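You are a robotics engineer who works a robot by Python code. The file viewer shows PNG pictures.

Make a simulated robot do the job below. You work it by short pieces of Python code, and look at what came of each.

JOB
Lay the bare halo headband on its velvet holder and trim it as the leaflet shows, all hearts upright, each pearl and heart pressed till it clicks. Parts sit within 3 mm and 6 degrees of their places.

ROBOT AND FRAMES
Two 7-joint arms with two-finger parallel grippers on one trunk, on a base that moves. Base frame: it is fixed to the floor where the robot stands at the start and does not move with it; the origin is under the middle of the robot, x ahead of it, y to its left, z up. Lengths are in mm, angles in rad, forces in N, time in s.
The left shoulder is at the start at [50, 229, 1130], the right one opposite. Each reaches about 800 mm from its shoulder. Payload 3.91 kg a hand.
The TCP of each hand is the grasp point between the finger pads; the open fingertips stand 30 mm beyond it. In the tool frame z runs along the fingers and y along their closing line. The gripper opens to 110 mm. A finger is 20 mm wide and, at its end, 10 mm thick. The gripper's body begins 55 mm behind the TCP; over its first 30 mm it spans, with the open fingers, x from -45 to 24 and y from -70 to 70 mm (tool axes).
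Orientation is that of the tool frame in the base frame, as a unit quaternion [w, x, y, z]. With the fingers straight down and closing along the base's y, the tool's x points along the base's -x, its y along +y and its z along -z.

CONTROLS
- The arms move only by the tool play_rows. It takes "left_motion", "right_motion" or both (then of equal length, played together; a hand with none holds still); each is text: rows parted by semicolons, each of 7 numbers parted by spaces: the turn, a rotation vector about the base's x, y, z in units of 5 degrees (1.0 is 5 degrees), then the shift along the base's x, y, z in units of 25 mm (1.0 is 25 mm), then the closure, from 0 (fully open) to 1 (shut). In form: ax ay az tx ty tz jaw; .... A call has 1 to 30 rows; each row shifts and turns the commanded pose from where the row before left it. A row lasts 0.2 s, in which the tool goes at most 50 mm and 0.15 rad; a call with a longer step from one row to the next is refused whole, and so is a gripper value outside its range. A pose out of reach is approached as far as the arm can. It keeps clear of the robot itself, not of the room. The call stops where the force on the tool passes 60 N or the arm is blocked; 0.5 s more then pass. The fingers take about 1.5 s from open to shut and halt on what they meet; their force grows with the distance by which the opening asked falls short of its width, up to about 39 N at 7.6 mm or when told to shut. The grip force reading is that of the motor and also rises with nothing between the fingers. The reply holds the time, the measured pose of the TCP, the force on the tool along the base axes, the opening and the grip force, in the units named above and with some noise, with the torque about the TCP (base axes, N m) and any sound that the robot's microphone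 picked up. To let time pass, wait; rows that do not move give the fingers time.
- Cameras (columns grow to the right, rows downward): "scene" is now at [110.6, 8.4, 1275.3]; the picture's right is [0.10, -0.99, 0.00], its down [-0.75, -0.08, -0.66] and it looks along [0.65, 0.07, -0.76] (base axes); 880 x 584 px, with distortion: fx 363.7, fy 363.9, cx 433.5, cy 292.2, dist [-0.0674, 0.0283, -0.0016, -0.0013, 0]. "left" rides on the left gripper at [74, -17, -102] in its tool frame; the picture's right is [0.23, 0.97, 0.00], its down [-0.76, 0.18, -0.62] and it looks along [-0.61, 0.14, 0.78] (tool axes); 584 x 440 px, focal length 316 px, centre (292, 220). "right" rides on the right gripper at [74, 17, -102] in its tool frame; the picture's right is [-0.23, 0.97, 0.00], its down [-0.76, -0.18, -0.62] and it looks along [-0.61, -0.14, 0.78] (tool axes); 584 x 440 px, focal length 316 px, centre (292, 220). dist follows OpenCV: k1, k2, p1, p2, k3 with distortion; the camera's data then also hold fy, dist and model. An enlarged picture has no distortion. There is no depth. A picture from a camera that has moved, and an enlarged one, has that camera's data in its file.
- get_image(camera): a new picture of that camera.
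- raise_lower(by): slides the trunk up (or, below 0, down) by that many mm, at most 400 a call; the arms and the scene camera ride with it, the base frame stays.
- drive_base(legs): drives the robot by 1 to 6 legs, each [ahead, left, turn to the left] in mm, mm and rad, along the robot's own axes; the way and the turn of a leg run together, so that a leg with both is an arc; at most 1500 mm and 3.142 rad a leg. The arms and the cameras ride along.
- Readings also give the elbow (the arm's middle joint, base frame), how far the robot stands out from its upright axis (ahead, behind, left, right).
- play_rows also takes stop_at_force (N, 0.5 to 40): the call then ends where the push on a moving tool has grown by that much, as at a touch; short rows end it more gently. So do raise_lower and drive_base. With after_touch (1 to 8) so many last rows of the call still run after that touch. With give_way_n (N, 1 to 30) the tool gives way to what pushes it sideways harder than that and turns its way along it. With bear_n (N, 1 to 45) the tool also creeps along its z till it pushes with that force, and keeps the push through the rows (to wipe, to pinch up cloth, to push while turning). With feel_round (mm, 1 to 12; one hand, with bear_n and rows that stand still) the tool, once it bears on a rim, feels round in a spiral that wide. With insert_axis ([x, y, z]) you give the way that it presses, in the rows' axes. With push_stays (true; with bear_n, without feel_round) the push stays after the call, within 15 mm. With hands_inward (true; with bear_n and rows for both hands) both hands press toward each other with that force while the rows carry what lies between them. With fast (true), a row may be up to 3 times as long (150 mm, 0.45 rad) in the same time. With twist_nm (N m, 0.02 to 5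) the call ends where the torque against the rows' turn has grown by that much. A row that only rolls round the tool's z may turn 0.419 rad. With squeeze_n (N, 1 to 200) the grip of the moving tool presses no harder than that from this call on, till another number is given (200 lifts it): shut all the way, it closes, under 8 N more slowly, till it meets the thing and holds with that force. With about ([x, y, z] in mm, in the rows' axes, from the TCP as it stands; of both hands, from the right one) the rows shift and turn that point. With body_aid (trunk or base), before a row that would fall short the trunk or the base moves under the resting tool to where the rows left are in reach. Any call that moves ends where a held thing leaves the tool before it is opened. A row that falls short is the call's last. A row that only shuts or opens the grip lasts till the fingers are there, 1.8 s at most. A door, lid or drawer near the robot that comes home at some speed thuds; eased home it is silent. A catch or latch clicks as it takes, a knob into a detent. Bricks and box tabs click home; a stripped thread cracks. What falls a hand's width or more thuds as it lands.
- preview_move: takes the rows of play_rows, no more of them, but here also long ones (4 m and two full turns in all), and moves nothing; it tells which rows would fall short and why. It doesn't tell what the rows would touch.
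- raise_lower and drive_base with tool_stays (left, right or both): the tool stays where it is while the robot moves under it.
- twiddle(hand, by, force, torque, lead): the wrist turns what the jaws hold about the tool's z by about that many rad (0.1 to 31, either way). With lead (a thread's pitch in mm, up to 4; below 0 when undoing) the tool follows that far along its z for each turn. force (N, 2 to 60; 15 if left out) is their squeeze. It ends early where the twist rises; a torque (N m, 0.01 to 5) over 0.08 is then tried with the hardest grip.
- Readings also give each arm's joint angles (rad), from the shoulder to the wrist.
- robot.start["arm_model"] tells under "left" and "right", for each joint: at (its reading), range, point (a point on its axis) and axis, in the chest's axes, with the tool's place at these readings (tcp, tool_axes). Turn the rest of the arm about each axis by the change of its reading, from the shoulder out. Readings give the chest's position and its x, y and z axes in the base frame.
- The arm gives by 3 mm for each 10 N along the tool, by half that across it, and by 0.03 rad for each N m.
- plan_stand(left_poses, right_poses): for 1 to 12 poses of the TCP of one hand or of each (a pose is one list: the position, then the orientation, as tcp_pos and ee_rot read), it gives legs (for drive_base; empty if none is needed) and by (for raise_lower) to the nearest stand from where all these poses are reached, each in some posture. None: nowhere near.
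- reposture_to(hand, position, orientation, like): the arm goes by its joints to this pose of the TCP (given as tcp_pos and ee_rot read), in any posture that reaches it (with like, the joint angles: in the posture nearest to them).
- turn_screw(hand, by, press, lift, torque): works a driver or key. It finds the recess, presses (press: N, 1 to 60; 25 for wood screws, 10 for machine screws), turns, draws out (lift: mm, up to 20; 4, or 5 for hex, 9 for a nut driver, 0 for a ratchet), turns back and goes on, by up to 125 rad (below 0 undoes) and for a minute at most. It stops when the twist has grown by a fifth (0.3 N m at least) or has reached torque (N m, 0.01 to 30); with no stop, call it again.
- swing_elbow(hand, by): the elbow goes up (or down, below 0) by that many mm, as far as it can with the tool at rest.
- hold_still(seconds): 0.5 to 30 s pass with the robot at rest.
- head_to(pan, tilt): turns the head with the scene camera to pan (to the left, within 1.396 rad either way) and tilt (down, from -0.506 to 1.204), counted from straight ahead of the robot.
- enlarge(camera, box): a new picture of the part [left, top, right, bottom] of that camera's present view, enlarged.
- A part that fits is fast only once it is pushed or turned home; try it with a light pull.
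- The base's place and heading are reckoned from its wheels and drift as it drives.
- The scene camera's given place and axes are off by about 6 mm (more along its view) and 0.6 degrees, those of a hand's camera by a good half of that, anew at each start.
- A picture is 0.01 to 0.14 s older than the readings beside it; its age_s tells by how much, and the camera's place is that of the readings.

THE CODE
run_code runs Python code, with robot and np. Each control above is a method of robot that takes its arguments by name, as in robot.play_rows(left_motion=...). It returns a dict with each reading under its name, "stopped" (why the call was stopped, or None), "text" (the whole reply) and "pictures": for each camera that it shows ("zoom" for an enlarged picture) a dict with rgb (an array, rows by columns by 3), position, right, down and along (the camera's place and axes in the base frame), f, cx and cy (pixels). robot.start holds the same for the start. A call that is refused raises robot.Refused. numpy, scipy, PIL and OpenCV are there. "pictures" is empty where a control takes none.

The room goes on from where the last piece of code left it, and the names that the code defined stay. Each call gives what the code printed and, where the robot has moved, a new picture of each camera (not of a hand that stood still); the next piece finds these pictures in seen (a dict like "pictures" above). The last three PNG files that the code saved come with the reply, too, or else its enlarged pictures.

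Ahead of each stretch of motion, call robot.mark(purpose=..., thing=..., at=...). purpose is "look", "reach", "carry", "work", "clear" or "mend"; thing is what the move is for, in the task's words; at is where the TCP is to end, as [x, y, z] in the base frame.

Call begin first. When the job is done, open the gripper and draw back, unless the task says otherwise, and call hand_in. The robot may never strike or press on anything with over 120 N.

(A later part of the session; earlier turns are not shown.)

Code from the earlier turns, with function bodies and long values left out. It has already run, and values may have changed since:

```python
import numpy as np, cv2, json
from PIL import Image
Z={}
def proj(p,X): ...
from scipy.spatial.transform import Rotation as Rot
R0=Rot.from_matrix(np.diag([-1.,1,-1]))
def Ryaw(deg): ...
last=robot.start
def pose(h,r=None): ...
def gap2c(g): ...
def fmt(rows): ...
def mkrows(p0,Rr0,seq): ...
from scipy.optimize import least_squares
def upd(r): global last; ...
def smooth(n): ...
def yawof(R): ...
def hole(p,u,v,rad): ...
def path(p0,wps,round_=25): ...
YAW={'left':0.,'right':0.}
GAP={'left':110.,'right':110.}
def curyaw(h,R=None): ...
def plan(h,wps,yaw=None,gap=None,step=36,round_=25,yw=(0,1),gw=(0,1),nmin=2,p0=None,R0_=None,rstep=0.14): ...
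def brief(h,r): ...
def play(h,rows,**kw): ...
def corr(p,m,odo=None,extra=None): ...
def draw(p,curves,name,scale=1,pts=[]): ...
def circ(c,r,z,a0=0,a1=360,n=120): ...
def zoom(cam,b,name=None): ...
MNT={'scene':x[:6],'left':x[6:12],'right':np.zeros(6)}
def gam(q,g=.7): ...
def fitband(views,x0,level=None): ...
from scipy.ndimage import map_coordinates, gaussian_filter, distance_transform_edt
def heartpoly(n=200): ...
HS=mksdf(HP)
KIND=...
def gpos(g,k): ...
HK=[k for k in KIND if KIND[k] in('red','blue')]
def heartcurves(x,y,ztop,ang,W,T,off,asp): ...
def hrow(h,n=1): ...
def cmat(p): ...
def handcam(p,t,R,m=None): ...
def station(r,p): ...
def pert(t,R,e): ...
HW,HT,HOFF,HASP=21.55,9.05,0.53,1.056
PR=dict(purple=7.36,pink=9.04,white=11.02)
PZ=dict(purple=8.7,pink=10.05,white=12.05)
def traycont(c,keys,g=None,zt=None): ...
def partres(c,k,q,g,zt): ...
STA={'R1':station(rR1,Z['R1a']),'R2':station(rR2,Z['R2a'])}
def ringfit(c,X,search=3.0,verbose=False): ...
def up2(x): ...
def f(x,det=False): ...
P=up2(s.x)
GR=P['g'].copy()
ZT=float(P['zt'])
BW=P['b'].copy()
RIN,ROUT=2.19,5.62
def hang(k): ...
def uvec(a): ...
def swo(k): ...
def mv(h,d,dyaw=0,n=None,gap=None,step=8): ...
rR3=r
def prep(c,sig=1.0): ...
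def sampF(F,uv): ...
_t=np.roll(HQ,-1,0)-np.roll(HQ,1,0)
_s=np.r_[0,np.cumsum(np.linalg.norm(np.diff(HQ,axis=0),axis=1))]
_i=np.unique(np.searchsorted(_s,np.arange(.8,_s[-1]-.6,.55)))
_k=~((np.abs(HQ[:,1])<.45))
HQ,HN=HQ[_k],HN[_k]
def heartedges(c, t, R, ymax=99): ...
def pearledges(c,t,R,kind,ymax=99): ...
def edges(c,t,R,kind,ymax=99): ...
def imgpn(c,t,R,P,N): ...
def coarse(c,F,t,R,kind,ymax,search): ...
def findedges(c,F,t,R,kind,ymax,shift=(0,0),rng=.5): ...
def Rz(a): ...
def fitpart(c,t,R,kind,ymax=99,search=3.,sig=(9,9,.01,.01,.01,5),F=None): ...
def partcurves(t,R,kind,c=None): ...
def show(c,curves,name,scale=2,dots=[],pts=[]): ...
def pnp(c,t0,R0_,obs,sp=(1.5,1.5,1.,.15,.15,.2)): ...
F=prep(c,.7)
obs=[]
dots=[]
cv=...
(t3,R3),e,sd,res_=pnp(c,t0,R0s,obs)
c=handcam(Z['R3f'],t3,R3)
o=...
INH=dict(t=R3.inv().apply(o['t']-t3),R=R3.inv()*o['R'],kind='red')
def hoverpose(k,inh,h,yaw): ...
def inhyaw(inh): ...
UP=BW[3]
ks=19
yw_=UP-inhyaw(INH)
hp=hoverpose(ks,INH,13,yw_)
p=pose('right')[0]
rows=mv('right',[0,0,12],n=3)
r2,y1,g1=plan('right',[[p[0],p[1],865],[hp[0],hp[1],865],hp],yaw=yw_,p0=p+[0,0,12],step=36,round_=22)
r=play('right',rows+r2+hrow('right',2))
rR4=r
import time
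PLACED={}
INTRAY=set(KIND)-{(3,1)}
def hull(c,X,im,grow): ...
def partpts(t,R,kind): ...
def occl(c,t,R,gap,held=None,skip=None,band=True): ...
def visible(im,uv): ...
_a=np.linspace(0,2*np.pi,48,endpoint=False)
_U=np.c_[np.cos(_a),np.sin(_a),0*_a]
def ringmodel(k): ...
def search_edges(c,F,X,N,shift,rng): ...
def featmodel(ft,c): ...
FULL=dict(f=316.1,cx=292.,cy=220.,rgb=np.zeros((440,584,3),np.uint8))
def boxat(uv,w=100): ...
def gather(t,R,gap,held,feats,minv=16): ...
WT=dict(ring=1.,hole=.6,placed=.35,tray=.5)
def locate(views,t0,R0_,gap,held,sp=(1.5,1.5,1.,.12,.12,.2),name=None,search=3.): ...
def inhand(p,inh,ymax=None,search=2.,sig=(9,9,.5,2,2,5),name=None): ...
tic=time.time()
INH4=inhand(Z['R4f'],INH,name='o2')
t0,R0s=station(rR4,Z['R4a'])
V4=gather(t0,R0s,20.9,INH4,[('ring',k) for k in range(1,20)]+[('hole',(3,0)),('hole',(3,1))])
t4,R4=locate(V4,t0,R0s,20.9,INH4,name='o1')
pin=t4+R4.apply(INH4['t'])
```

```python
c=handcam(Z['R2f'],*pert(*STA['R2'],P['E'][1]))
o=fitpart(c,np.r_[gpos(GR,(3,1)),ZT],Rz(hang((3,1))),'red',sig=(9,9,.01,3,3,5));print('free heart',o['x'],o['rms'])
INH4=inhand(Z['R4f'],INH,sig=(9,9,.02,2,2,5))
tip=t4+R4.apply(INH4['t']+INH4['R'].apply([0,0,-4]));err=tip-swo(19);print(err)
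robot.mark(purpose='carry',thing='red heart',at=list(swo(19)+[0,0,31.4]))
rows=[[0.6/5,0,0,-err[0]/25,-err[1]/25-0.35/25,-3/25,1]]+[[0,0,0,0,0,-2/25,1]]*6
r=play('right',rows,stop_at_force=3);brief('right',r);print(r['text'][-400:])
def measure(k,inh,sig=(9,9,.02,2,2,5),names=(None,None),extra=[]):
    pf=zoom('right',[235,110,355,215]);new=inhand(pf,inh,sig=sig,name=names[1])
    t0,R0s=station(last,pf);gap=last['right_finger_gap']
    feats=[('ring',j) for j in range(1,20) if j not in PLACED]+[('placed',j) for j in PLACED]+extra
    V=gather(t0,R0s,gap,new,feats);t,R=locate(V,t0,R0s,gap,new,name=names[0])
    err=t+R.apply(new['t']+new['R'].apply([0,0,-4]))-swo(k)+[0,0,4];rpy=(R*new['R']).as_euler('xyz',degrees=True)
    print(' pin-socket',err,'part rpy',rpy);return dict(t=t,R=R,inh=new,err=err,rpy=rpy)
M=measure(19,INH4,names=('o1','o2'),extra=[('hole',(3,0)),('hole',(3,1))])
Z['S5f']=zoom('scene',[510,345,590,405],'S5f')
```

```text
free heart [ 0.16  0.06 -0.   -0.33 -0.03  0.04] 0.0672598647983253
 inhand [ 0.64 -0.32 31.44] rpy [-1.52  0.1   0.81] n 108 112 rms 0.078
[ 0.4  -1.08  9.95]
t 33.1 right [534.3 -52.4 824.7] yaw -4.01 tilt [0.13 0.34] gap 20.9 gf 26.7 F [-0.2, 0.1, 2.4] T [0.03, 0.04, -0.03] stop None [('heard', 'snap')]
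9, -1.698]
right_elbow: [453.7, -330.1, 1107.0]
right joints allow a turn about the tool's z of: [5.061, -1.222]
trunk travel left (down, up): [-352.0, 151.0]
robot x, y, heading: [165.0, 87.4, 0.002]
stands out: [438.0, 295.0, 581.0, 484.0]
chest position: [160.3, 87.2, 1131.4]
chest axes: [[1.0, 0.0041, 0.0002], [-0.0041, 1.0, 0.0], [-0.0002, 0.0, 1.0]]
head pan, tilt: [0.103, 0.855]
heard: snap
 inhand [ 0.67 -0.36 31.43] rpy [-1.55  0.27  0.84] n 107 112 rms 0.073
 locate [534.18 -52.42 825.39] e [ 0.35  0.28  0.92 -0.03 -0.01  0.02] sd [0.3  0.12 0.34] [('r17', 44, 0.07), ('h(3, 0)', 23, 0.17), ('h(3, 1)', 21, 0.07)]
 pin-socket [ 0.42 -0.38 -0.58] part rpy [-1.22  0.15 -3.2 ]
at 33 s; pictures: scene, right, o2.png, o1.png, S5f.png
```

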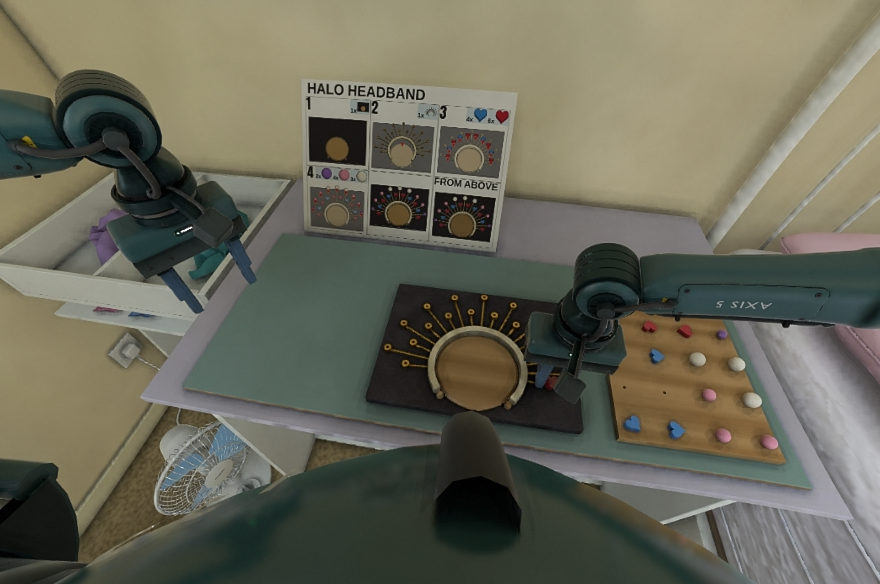

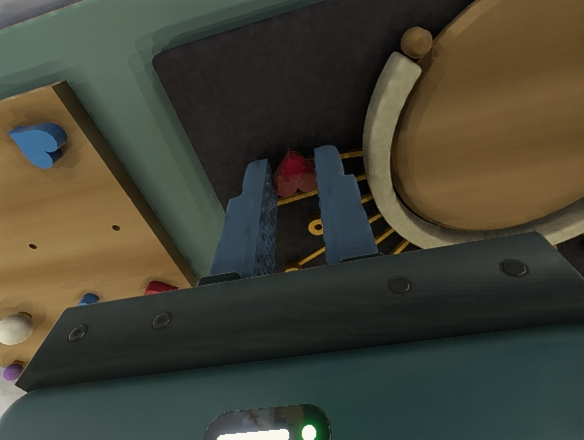

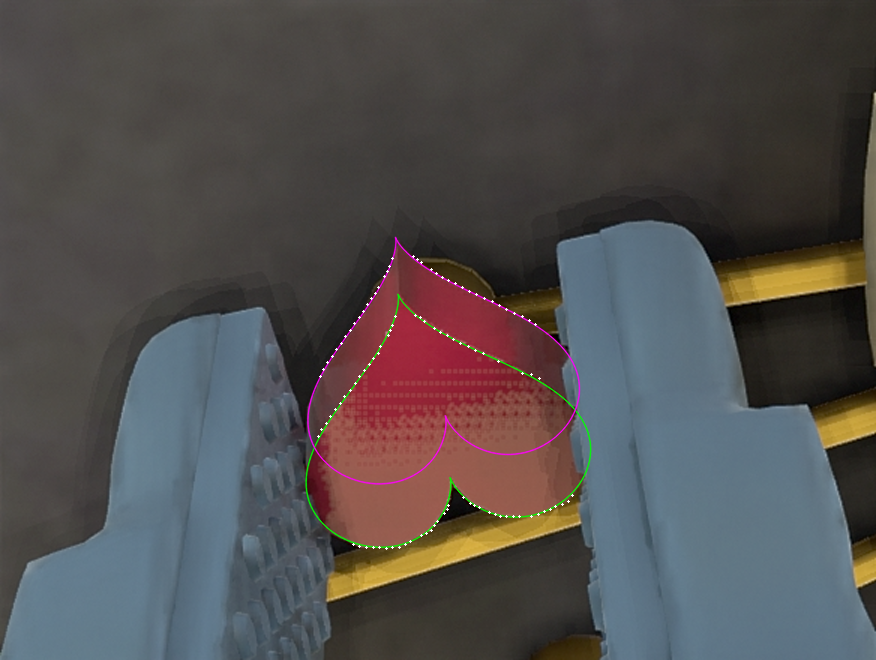

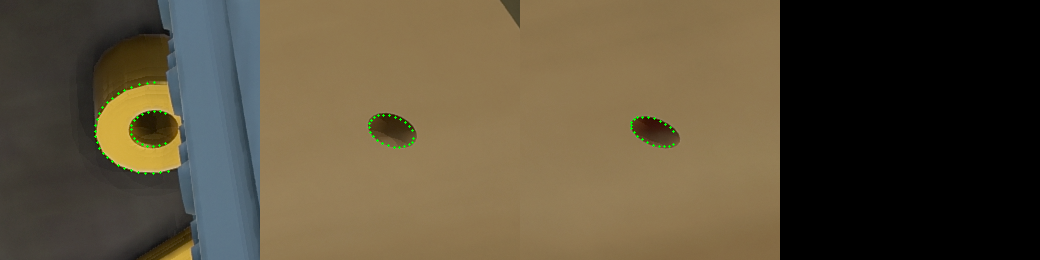

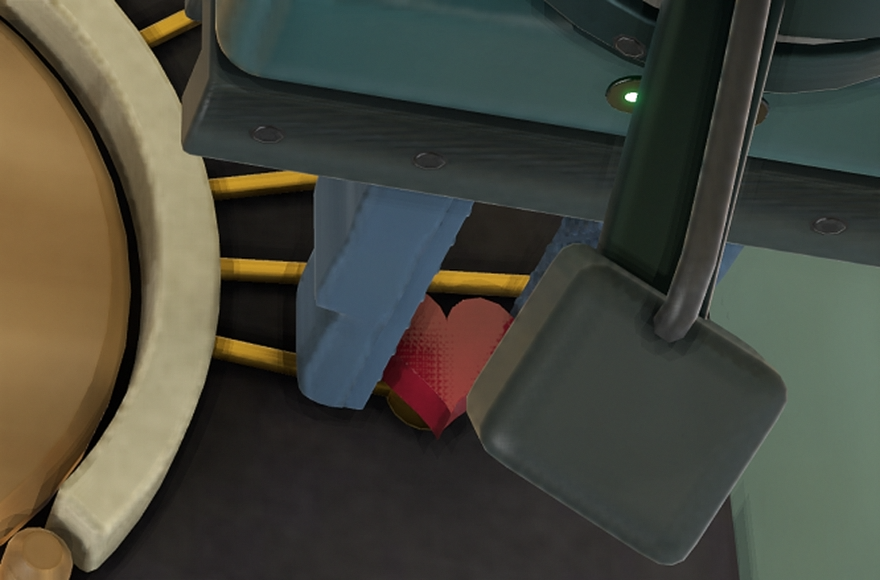

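```python
robot.mark(purpose='work',thing='red heart',at=list(swo(19)+[0,0,31]))
def bandpose(ks=None):
    p=zoom('scene',[370,270,590,430]);c=corr(p,MNT['scene']);D={}
    for k in ks:
        o=ringfit(c,swo(k))
        if o is not None and o[1]>70: D[k]=proj(c,o[0])[0]
    x,e=fitband([(c,D)],np.r_[BW[:3],0,0,BW[3]]);print(' band',x,'rms %.2f'%e,len(D));return x
b0=bandpose(range(1,13))
r=play('right',mv('right',[0,0,-2],n=2)+hrow('right',2));brief('right',r)
b1=bandpose(range(1,13))
r=play('right',mv('right',[0,0,5],n=3)+hrow('right',2));brief('right',r)
b2=bandpose(range(1,13))
Z['S6f']=zoom('scene',[510,345,590,405],'S6f')
pf=zoom('right',[235,110,355,215]);_=inhand(pf,INH4,name='o2')
```

```text
band [547.62  54.63 794.53  -0.05  -0.02  -3.07] rms 0.02 12
t 34.0 right [534.3 -52.3 824.7] yaw -4.01 tilt [0.13 0.34] gap 20.8 gf 26.5 F [-1.4, -1.4, 7.0] T [0.02, 0.06, -0.01] stop None []
 band [547.54  54.69 794.49  -0.03  -0.03  -3.06] rms 0.03 12
t 35.1 right [534.3 -51.8 828.6] yaw -4.01 tilt [0.25 0.45] gap 20.8 gf 26.6 F [-0.3, 0.1, -1.3] T [0.01, 0.0, -0.02] stop None []
 band [547.56  54.72 795.69  -0.56  -0.18  -3.05] rms 0.03 12
 inhand [ 1.03 -0.26 30.79] rpy [-1.45  0.41  0.87] n 108 112 rms 0.057
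at 35 s; pictures: scene, S6f.png, o2.png
```

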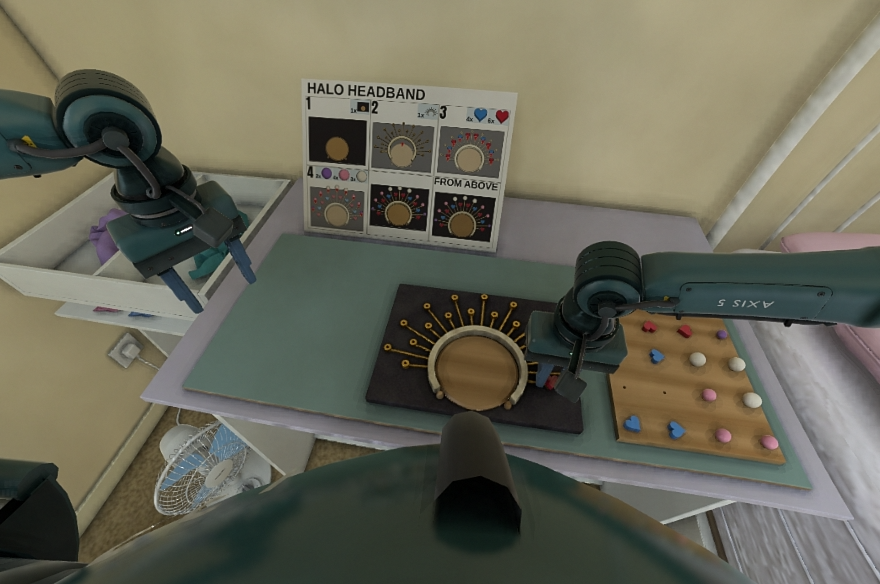

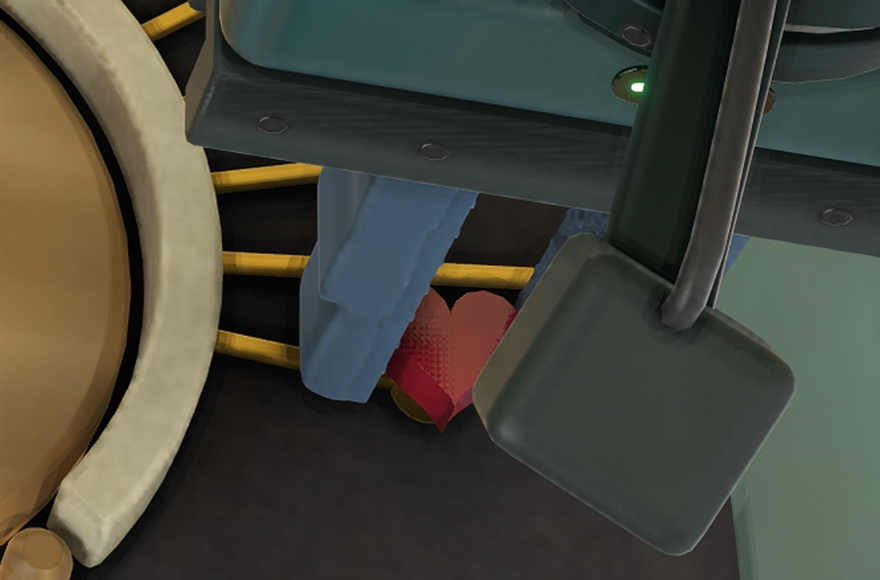

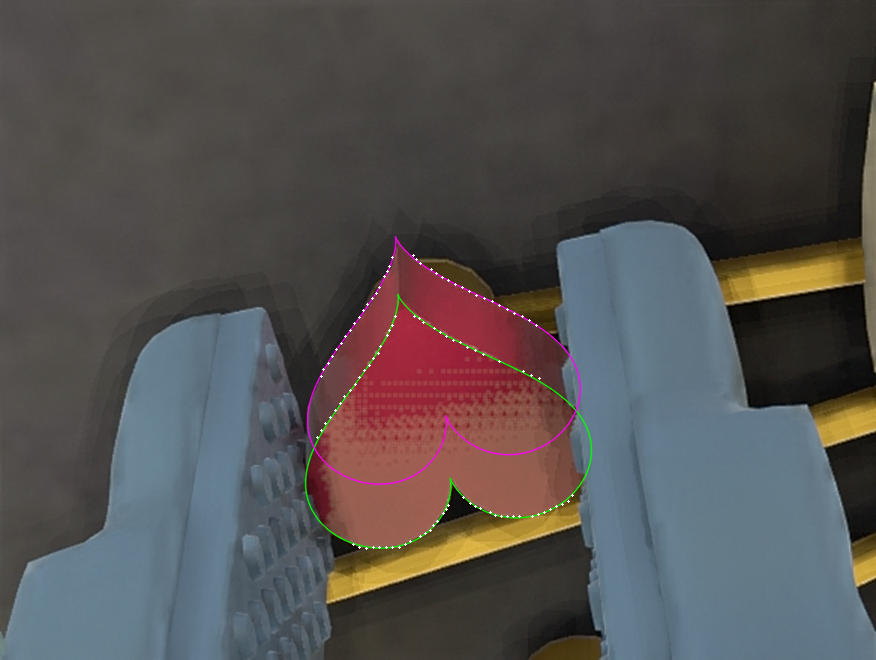

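```python
EST=[t4+np.array([-.4,.73,-15-2+5]),Rot.from_euler('x',.6,degrees=True)*R4]
def rplay(rows,**kw):
    for a in rows:
        EST[0]=EST[0]+25*np.array(a[3:6]);EST[1]=Rot.from_rotvec(np.radians(5*np.array(a[:3])))*EST[1]
    r=play('right',rows,**kw);YAW['right']=curyaw('right',EST[1]) if abs(curyaw('right',EST[1])-YAW['right'])<30 else YAW['right'];return r
def travel(dst,yaw,gap=None,zt=862,lift=14,settle=2,step=44):
    p,R=EST;y0=curyaw('right',R);g0=GAP['right'];g1=g0 if gap is None else gap
    rows=[[0,0,0,0,0,lift*a/25,gap2c(g0)] for a in(.36,.64)]
    p=p+[0,0,lift];out,L=path(p,[[p[0],p[1],zt],[dst[0],dst[1],zt],dst],24)
    nrot=int(np.ceil(np.radians(abs(yaw-y0))/.146));n=max(int(np.ceil(L[-1]*1.35/step)),nrot+2,4)
    if nrot+2<n: w=np.r_[np.diff(np.r_[0,smooth(n-1)]),0]
    else: w=np.r_[.55,np.ones(n-2),.45];w/=w.sum()
    if w.max()*np.radians(abs(yaw-y0))>.147: w=np.r_[np.ones(n-1)/(n-1),0]
    A=np.cumsum(w);tilt=(R*Ryaw(y0).inv()).as_rotvec();seq=[]
    for i,s in enumerate(smooth(n)):
        t=(i+1)/n;q=np.array([np.interp(s*L[-1],L,out[:,j]) for j in range(3)])
        seq.append((q,Rot.from_rotvec(tilt*(1-t))*Ryaw(y0+(yaw-y0)*A[i]),gap2c(g0+(g1-g0)*min(1,t*2))))
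    rows+=mkrows(p,R,seq);rows+=[[0]*6+[gap2c(g1)]]*min(settle,30-len(rows))
    pv=robot.preview_move(right_motion=fmt(rows[:30]))['text']
    assert 'every row is in reach' in pv and len(rows)<=30,(pv,len(rows))
    YAW['right']=yaw;r=rplay(rows);GAP['right']=g1;brief('right',r);assert not r['stopped'];return r
def trayfeats(skip=None): return [('tray',k) for k in INTRAY if k!=skip]+[('hole',k) for k in list(KIND)+[(3,0)] if k not in INTRAY and k!=skip]
def prior(p):
    t,R=station(last,p);return (t+EST[0])/2,Rot.concatenate([R,R,EST[1]]).mean()
def release(k,kind,gap,dz=1.5):
    robot.mark(purpose='clear',thing=NAME[kind],at=list(swo(k)+[0,0,65]))
    r=rplay([[0,0,0,0,0,dz/25,1],[0]*6+[gap2c(gap)]]);GAP['right']=gap;PLACED[k]=kind;brief('right',r)
NAME=dict(red='red heart',blue='blue heart',pink='pink pearl',white='white pearl',purple='purple pearl')
def grasp_pose(k):
    if k in HK: return np.r_[gpos(GR,k)+1.5*uvec(hang(k)),ZT+31.6]
    return np.r_[gpos(GR,k),ZT+PZ[KIND[k]]+30-5.]
def approach(k,yaw,name=None):
    want=grasp_pose(k);robot.mark(purpose='reach',thing=NAME[KIND[k]],at=list(want))
    w=21.5 if k in HK else 2*PR[KIND[k]]
    travel(want+[0,0,22],yaw,gap=w+9)
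    pf=zoom('right',[235,110,355,215]);t0,R0s=prior(pf);gap=last['right_finger_gap']
    V=gather(t0,R0s,gap,None,trayfeats());t,R=locate(V,t0,R0s,gap,None,name=name)
    c=handcam(pf,t,R);o=fitpart(c,np.r_[gpos(GR,k),ZT],Rz(hang(k) if k in HK else 0),KIND[k],ymax=9.5 if k in HK else 99)
    print(' vs plan',t-EST[0],'yaw',yawof(R)-yawof(EST[1]),' part',o['x'],o['n'],o['tot'])
    EST[0]=t;EST[1]=R;return o
robot.mark(purpose='work',thing='red heart',at=list(swo(19)+[0,0,31]))
r=rplay(mv('right',[0,0,-2.6],n=2))
release(19,'red',27,dz=0)
oA=approach((0,1),hang((0,1)),name='o1')
b3=bandpose(range(1,19))
Z['S7f']=zoom('scene',[510,345,590,405],'S7f')
```

```text
t 36.4 right [533.  -51.8 824. ] yaw -4.01 tilt [0.02 0.69] gap 26.6 gf 0.0 F [0.7, 0.2, 0.2] T [0.01, 0.01, 0.01] stop None []
t 39.3 right [ 724.7 -239.8  833.8] yaw -2.86 tilt [-0.12 -0.11] gap 30.6 gf 0.1 F [0.1, -0.3, -0.2] T [0.05, 0.0, -0.01] stop None []
 locate [ 725.15 -240.06  834.02] e [ 0.26 -0.68  0.    0.05  0.03 -0.07] sd [0.1  0.07 0.12] [('t(0, 1)', 156, 0.07), ('t(1, 2)', 157, 0.04), ('t(0, 2)', 58, 0.13), ('t(1, 0)', 36, 0.06), ('t(1, 3)', 26, 0.1), ('t(0, 0)', 62, 0.07), ('t(1, 1)', 78, 0.08), ('t(0, 3)', 167, 0.05)]
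 vs plan [-0.05 -1.19 -0.6 ] yaw -0.12486540433089255  part [ 0.05  0.01 -0.   -0.    0.    0.09] 122 122
 band [547.68  54.79 794.31  -0.06  -0.05  -3.04] rms 0.04 18
at 39 s; pictures: scene, right, o1.png, S7f.png
```

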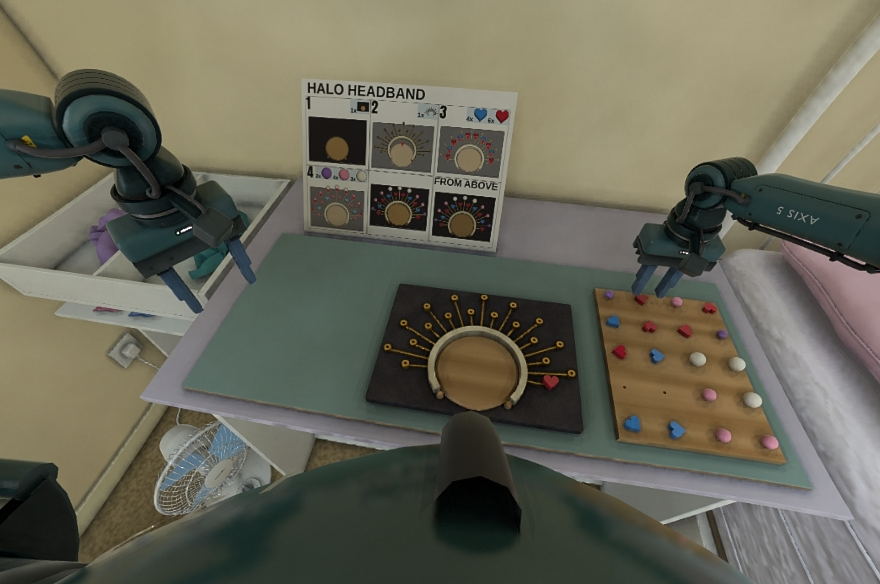

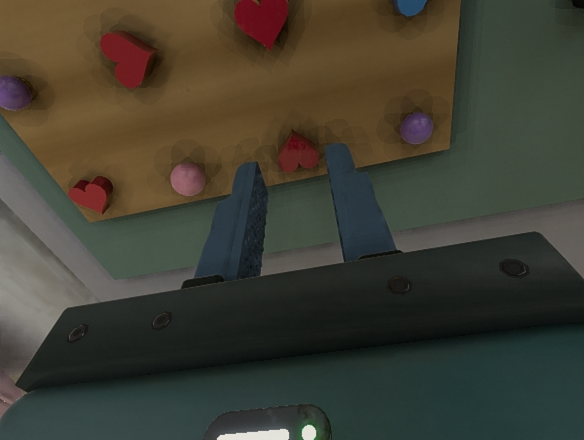

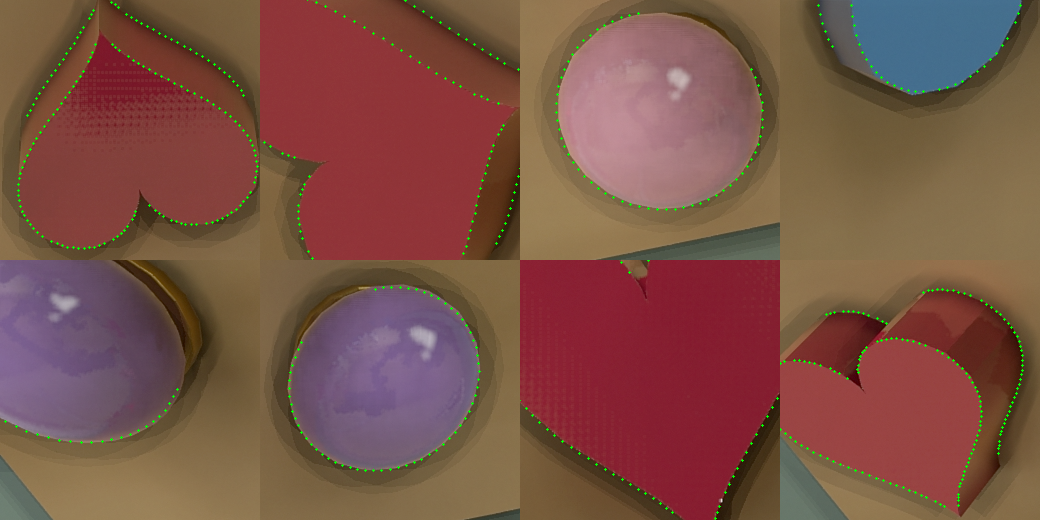

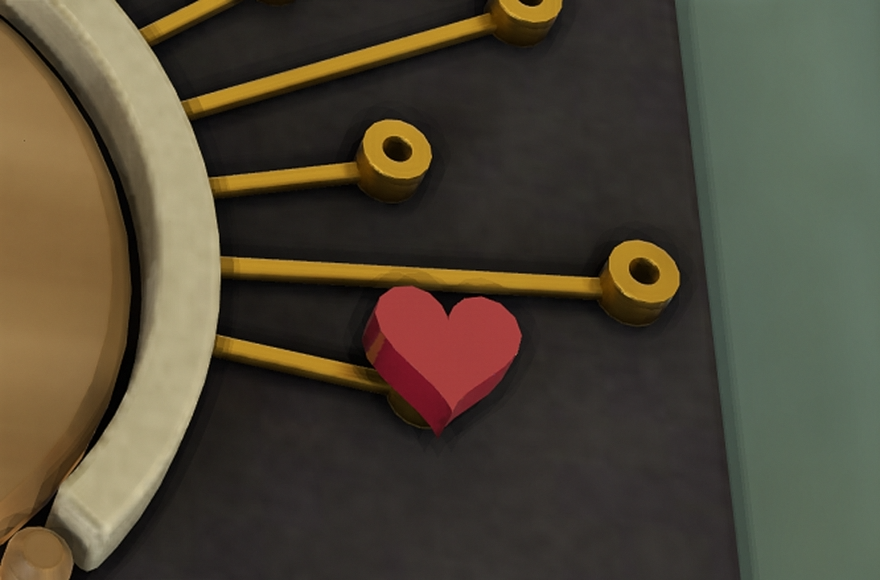

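```python
YC=-0.2
def grasp(k,o,name=None,sq=30):
    kind=KIND[k];t,R=EST
    want=grasp_pose(k)+np.r_[o['x'][:2],0]-R.apply([0,YC,30])+[0,0,-30]
    dy=0
    if k in HK: dy=(hang(k)+o['x'][5]-yawof(R)+90)%180-90
    d=want-t;rows=mv('right',[d[0],d[1],-7],dy,n=1)+mv('right',[0,0,d[2]+7],n=2)+hrow('right',1)+[[0]*6+[1]]
    r=rplay(rows,squeeze_n=sq);GAP['right']=0;brief('right',r);assert not r['stopped']
    pf=zoom('right',[235,110,355,215]);t0,R0s=prior(pf);gap=last['right_finger_gap']
    Rp=Rz(hang(k)+o['x'][5]) if k in HK else Rz(yawof(R0s))
    inh=dict(t=R0s.inv().apply(np.r_[gpos(GR,k),ZT]-t0),R=R0s.inv()*Rp,kind=kind)
    INTRAY.discard(k)
    V=gather(t0,R0s,gap,inh,trayfeats(k));t,R=locate(V,t0,R0s,gap,inh)
    inh['t']=R.inv().apply(np.r_[gpos(GR,k),ZT]-t);print(' vs plan',t-EST[0],'hole in tool',inh['t'])
    return inhand(pf,inh,sig=(9,9,.02,2,2,5),name=name)
def carry(ks,inh,yaw0,h=18,names=(None,None)):
    yaw=UP-inhyaw(inh) if inh['kind'] in('red','blue') else yaw0
    yaw+=360*round((yaw0-yaw)/360);hp=hoverpose(ks,inh,h,yaw)
    robot.mark(purpose='carry',thing=NAME[inh['kind']],at=list(hp-[0,0,h]))
    travel(hp,yaw,zt=866)
    return measure(ks,inh,names=names)
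def measure(k,inh,sig=(9,9,.02,2,2,5),names=(None,None),extra=[]):
    pf=zoom('right',[235,110,355,215]);new=inhand(pf,inh,sig=sig,name=names[1])
    t0,R0s=prior(pf);gap=last['right_finger_gap']
    feats=[('ring',j) for j in range(1,20) if j not in PLACED]+[('placed',j) for j in PLACED]+extra
    V=gather(t0,R0s,gap,new,feats);t,R=locate(V,t0,R0s,gap,new,name=names[0])
    err=t+R.apply(new['t']+new['R'].apply([0,0,-4]))-swo(k)+[0,0,4];rpy=(R*new['R']).as_euler('xyz',degrees=True)
    print(' pin-socket',err,'part rpy',rpy,'vs plan',t-EST[0]);return dict(t=t,R=R,inh=new,err=err,rpy=rpy,k=k)
BW[:]=[547.64,54.74,794.5,-3.07];UP=BW[3]
inh=grasp((0,1),oA,name='o3')
M=carry(15,inh,-3,names=('o1','o2'))
```

```text
t 41.1 right [ 725.6 -238.   813.5] yaw -2.52 tilt [-0.12 -0.11] gap 20.8 gf 26.9 F [0.0, -2.5, 0.5] T [-0.09, 0.02, 0.0] stop None []
 locate [ 726.43 -238.06  813.5 ] e [ 0.92  0.29  0.7  -0.07 -0.03  0.06] sd [0.07 0.07 0.12] [('t(1, 2)', 158, 0.05), ('t(0, 2)', 54, 0.11), ('t(1, 0)', 41, 0.07), ('t(0, 0)', 59, 0.07), ('t(1, 1)', 87, 0.06), ('t(0, 3)', 168, 0.05)]
 vs plan [1.13 0.58 0.87] hole in tool [ 2.67 -0.76 32.48]
 inhand [ 2.57 -0.29 32.48] rpy [-0.9  -0.03  1.32] n 111 111 rms 0.045
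t 43.8 right [611.9 -32.  845.3] yaw -4.01 tilt [0.23 0.11] gap 20.8 gf 27.1 F [-0.2, 0.1, 0.3] T [0.04, 0.0, -0.02] stop None []
 inhand [ 2.61 -0.26 32.48] rpy [-0.72  0.44  1.41] n 109 111 rms 0.072
 locate [613.26 -31.77 845.38] e [ 1.39  1.27  0.32 -0.    0.05  0.07] sd [0.06 0.07 0.08] [('r7', 66, 0.09), ('r8', 67, 0.09), ('r9', 67, 0.06), ('r10', 67, 0.07), ('r11', 67, 0.05), ('r14', 67, 0.05), ('r15', 43, 0.06), ('r16', 67, 0.06), ('r17', 67, 0.09), ('r18', 66, 0.08), ('p19', 55, 0.14)]
 pin-socket [ 1.97  2.46 18.4 ] part rpy [-0.7   0.34 -2.66] vs plan [1.97 2.47 0.4 ]
at 44 s; pictures: scene, right, o3.png, o2.png, o1.png
```

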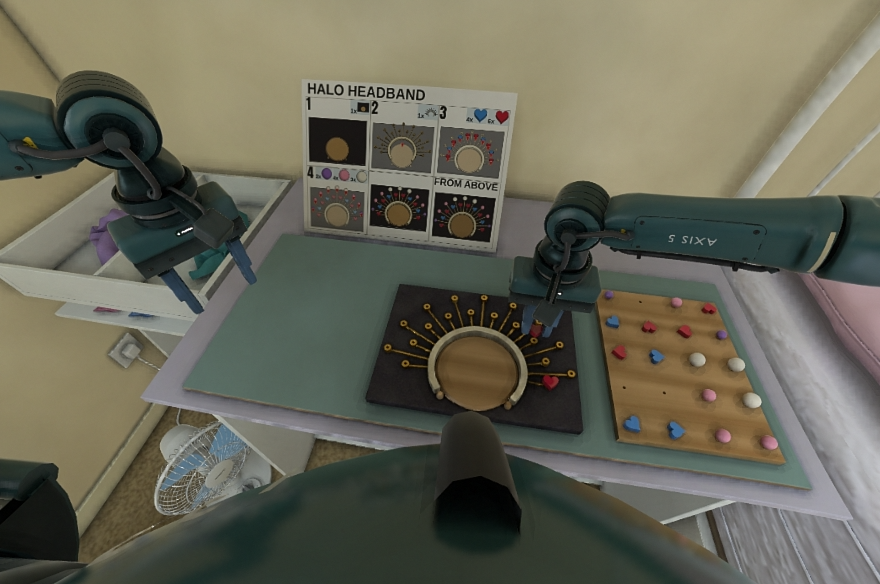

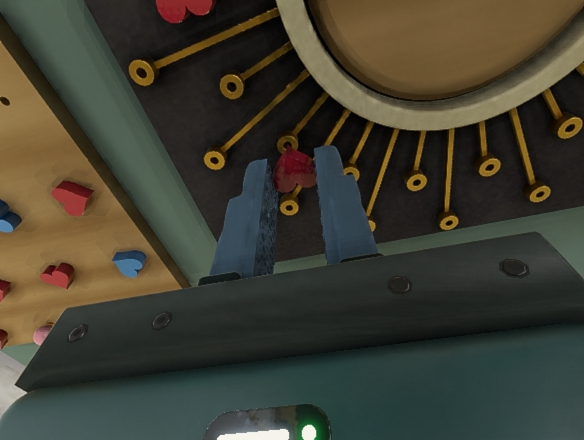

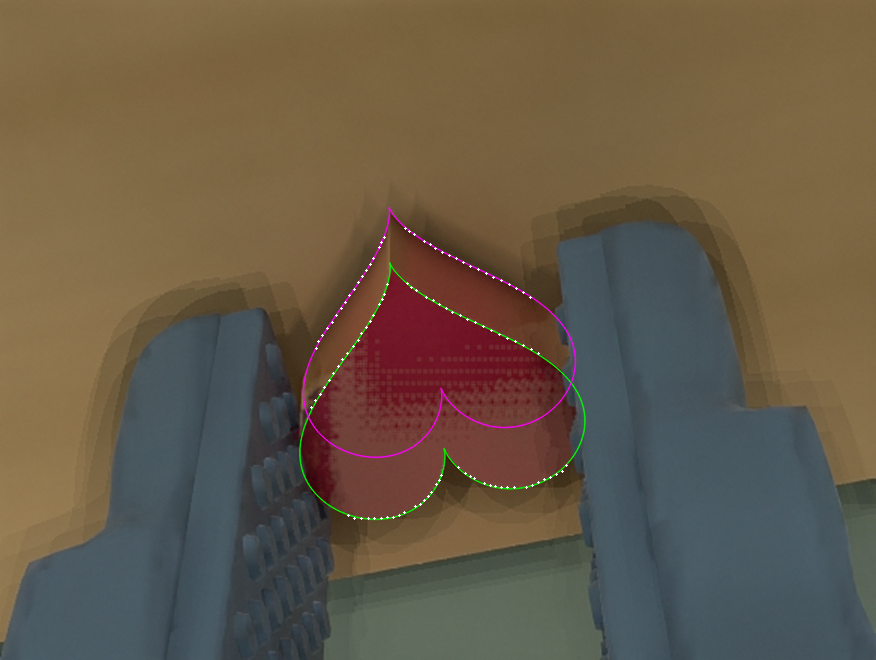

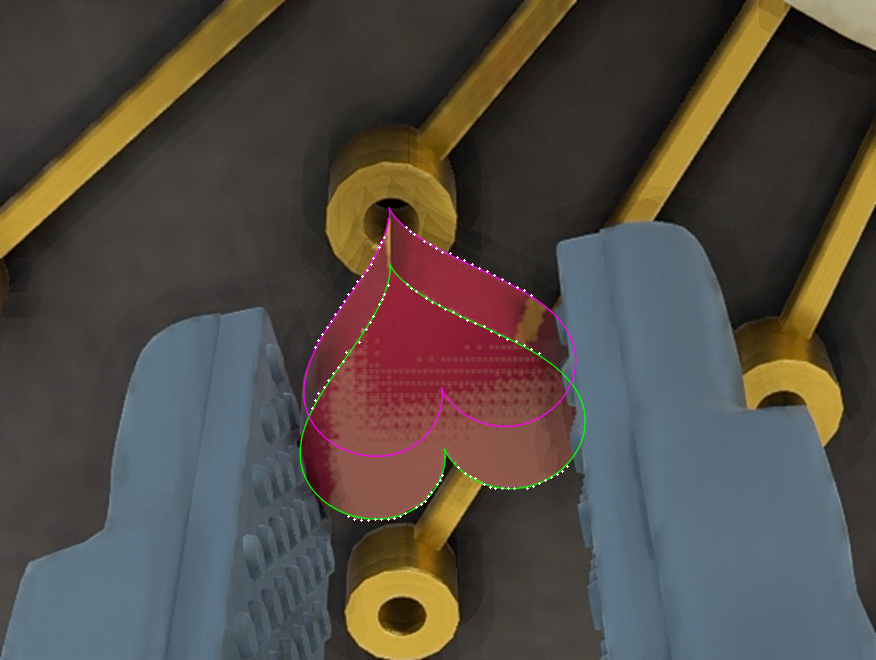

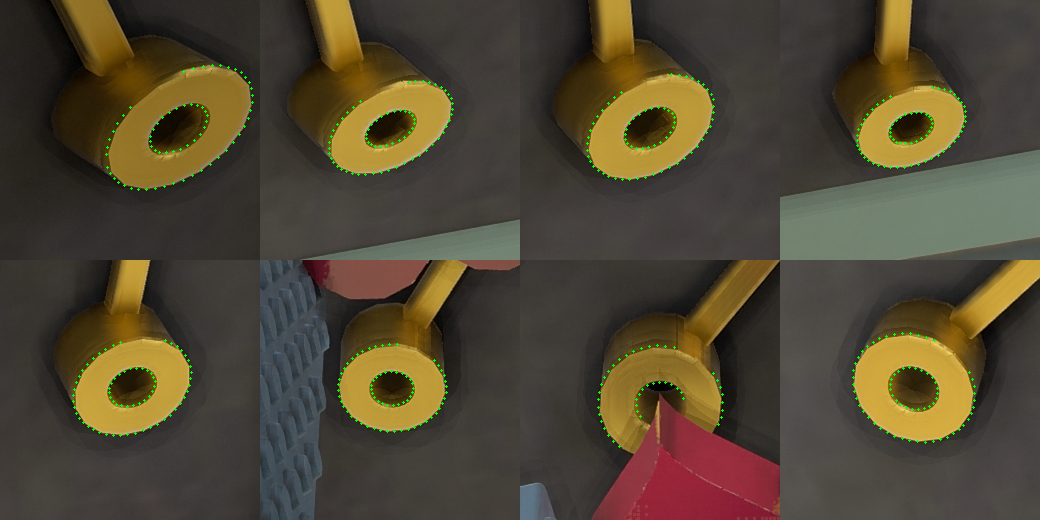

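```python
r=upd(robot.hold_still(seconds=.5));brief('right',r)
M2=measure(15,M['inh'])
print(M2['t']-M['t'])
```

```text
t 44.3 right [612.  -32.1 845.6] yaw -3.90 tilt [ 0.23 -0.12] gap 20.8 gf 27.0 F [0.0, 0.8, 0.7] T [-0.01, -0.02, 0.02] stop None []
 inhand [ 2.62 -0.26 32.47] rpy [-0.69  0.46  1.39] n 109 111 rms 0.071
 locate [613.37 -31.9  845.67] e [1.44 1.2  0.47 0.07 0.04 0.05] sd [0.06 0.06 0.08] [('r7', 67, 0.09), ('r8', 67, 0.09), ('r9', 67, 0.07), ('r10', 67, 0.06), ('r11', 67, 0.05), ('r14', 67, 0.06), ('r15', 45, 0.06), ('r16', 67, 0.05), ('r17', 67, 0.08), ('r18', 65, 0.07), ('p19', 54, 0.13)]
 pin-socket [ 2.07  2.33 18.69] part rpy [-0.67  0.35 -2.64] vs plan [2.08 2.34 0.69]
[ 0.11 -0.13  0.29]
at 44 s; pictures: scene, 191_zoom.png, 192_zoom.png, 193_zoom.png
```

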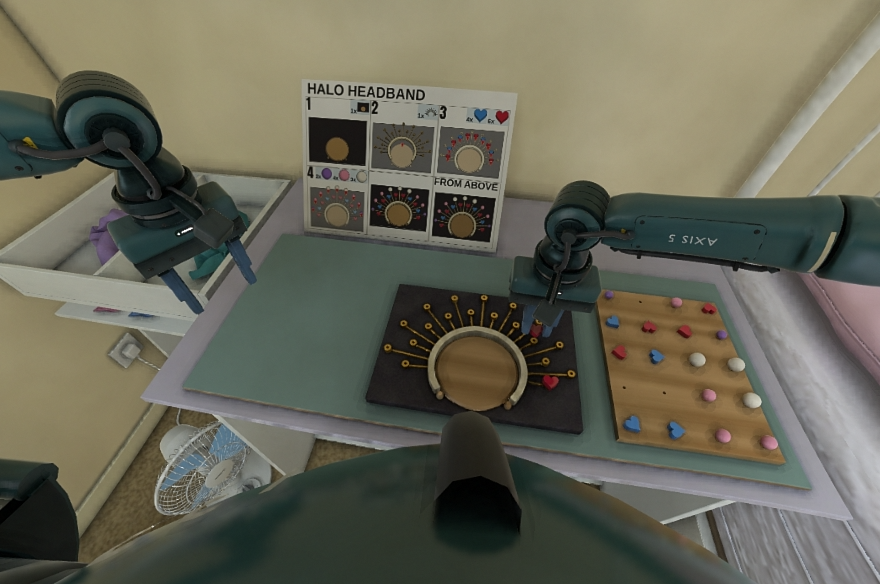

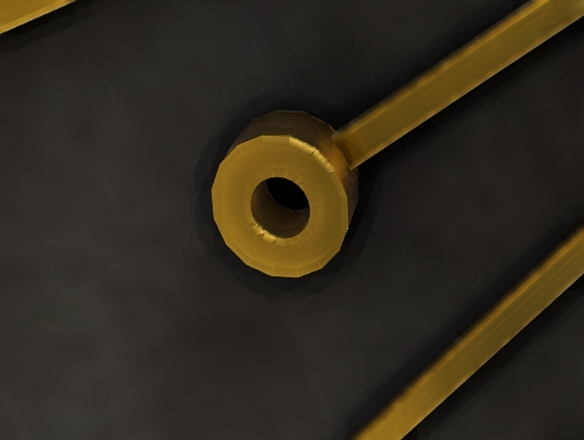

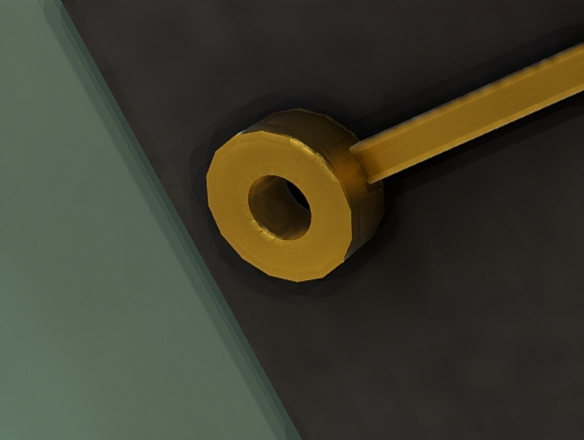

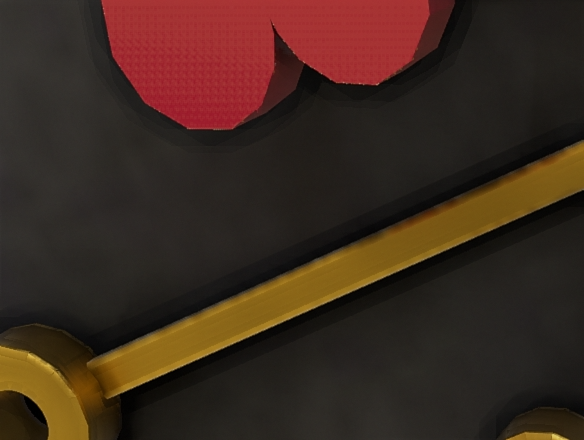

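```python
def levelrot(M):
    # turn that brings the part upright and level, in row units
    r=M['rpy'];z=(UP-r[2]+180)%360-180 if M['inh']['kind'] in('red','blue') else 0
    n=(M['R']*M['inh']['R']).apply([0,0,1]);rv=np.degrees(np.cross(n,[0,0,1]))*.6
    return np.array([np.clip(rv[0],-1.2,1.2),np.clip(rv[1],-1.2,1.2),z])
def firstrow(M,dz):
    rv=levelrot(M);arm=M['R'].apply(M['inh']['t']+[0,0,4]);sh=Rot.from_rotvec(np.radians(rv)).apply(arm)-arm
    return [*(rv/5),(-M['err'][0]-sh[0])/25,(-M['err'][1]-sh[1])/25,dz/25,1]
def closer(M,h=10,names=(None,None)):
    EST[0],EST[1]=M['t'],M['R'];dz=h-M['err'][2]
    r=rplay([firstrow(M,dz*.6),[0,0,0,0,0,dz*.4/25,1]]+hrow('right',1));brief('right',r)
    return measure(M['k'],M['inh'],names=names)
def insert(M,force=7,over=1.8):
    EST[0],EST[1]=M['t'],M['R'];k=M['k'];kind=M['inh']['kind'];h=M['err'][2]
    robot.mark(purpose='work',thing=NAME[kind],at=list(M['t']-[M['err'][0],M['err'][1],h]))
    d1=-max(1.,(h-8.5)*.7);rest=-(h+over)-d1;n=int(np.ceil(-rest/3.2))
    r=rplay([firstrow(M,d1)]+[[0,0,0,0,0,rest/n/25,1]]*n+hrow('right',1),stop_at_force=force);brief('right',r)
    return r
M3=closer(M2)
if np.hypot(*M3['err'][:2])<1.2:
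    r=insert(M3)
    M4=measure(15,M3['inh'],names=('o1','o2'))
```

```text
t 45.0 right [611.2 -34.2 837.9] yaw -4.47 tilt [0.25 0.56] gap 20.8 gf 27.2 F [0.6, 1.2, -0.6] T [0.01, 0.03, 0.02] stop None []
 inhand [ 2.62 -0.31 32.47] rpy [-0.95  0.4   1.24] n 108 111 rms 0.067
 locate [611.28 -35.86 837.19] e [ 0.05 -1.24  0.18  0.02  0.09 -0.06] sd [0.06 0.06 0.09] [('r8', 67, 0.08), ('r9', 67, 0.1), ('r10', 66, 0.06), ('r11', 67, 0.07), ('r14', 66, 0.06), ('r16', 67, 0.06), ('r17', 67, 0.08), ('r18', 67, 0.09), ('p19', 64, 0.12)]
 pin-socket [ 0.02 -1.36 10.22] part rpy [-0.43  0.25 -3.23] vs plan [ 0.13 -1.36  0.22]
at 45 s; pictures: scene, right, 203_zoom.png, 204_zoom.png, 205_zoom.png
```

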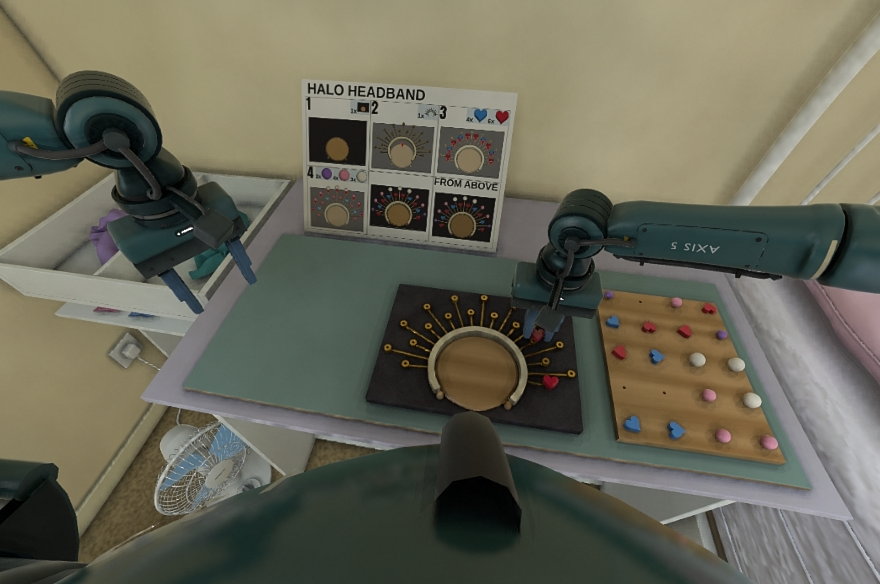

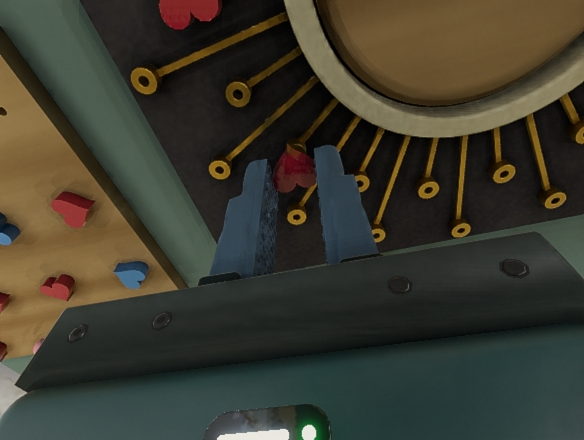

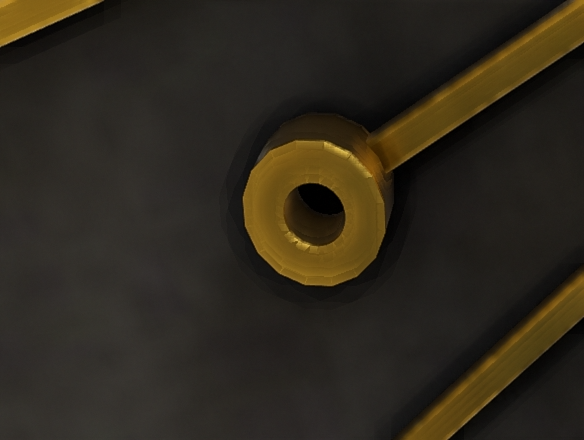

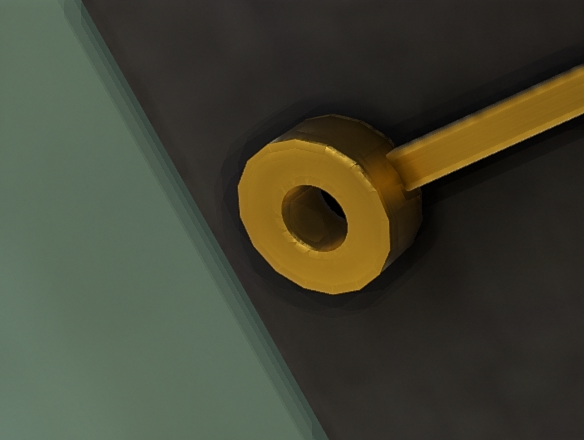

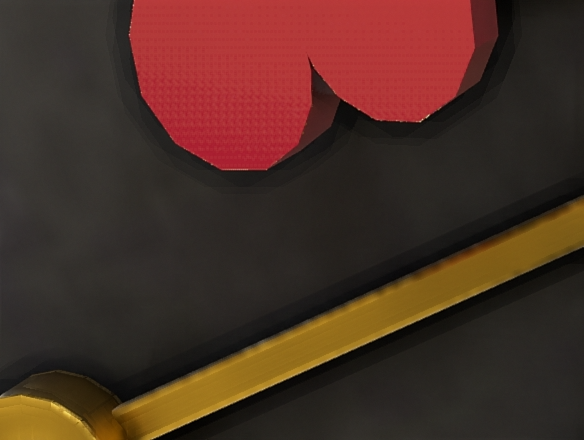

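```python
r=insert(M3)
M4=measure(15,M3['inh'],names=('o1','o2'))
```

```text
t 46.4 right [609.8 -34.2 827. ] yaw -4.48 tilt [0.71 0.66] gap 20.8 gf 26.5 F [-0.6, -1.6, 5.8] T [0.03, 0.08, -0.03] stop None [('heard', 'snap')]
 inhand [ 2.61 -0.32 32.47] rpy [-1.01  0.31  1.28] n 107 111 rms 0.075
 locate [611.17 -34.7  826.96] e [ 0.52 -0.22  0.94 -0.05  0.04 -0.01] sd [0.05 0.06 0.08] [('r8', 67, 0.11), ('r9', 67, 0.09), ('r11', 67, 0.07), ('r14', 67, 0.07), ('r16', 67, 0.06), ('r17', 67, 0.08), ('r18', 67, 0.09), ('p19', 69, 0.12)]
 pin-socket [ 0.16 -0.15 -0.03] part rpy [-0.35 -0.2  -3.17] vs plan [ 0.02 -0.06  1.78]
at 46 s; pictures: scene, right, o2.png, o1.png
```

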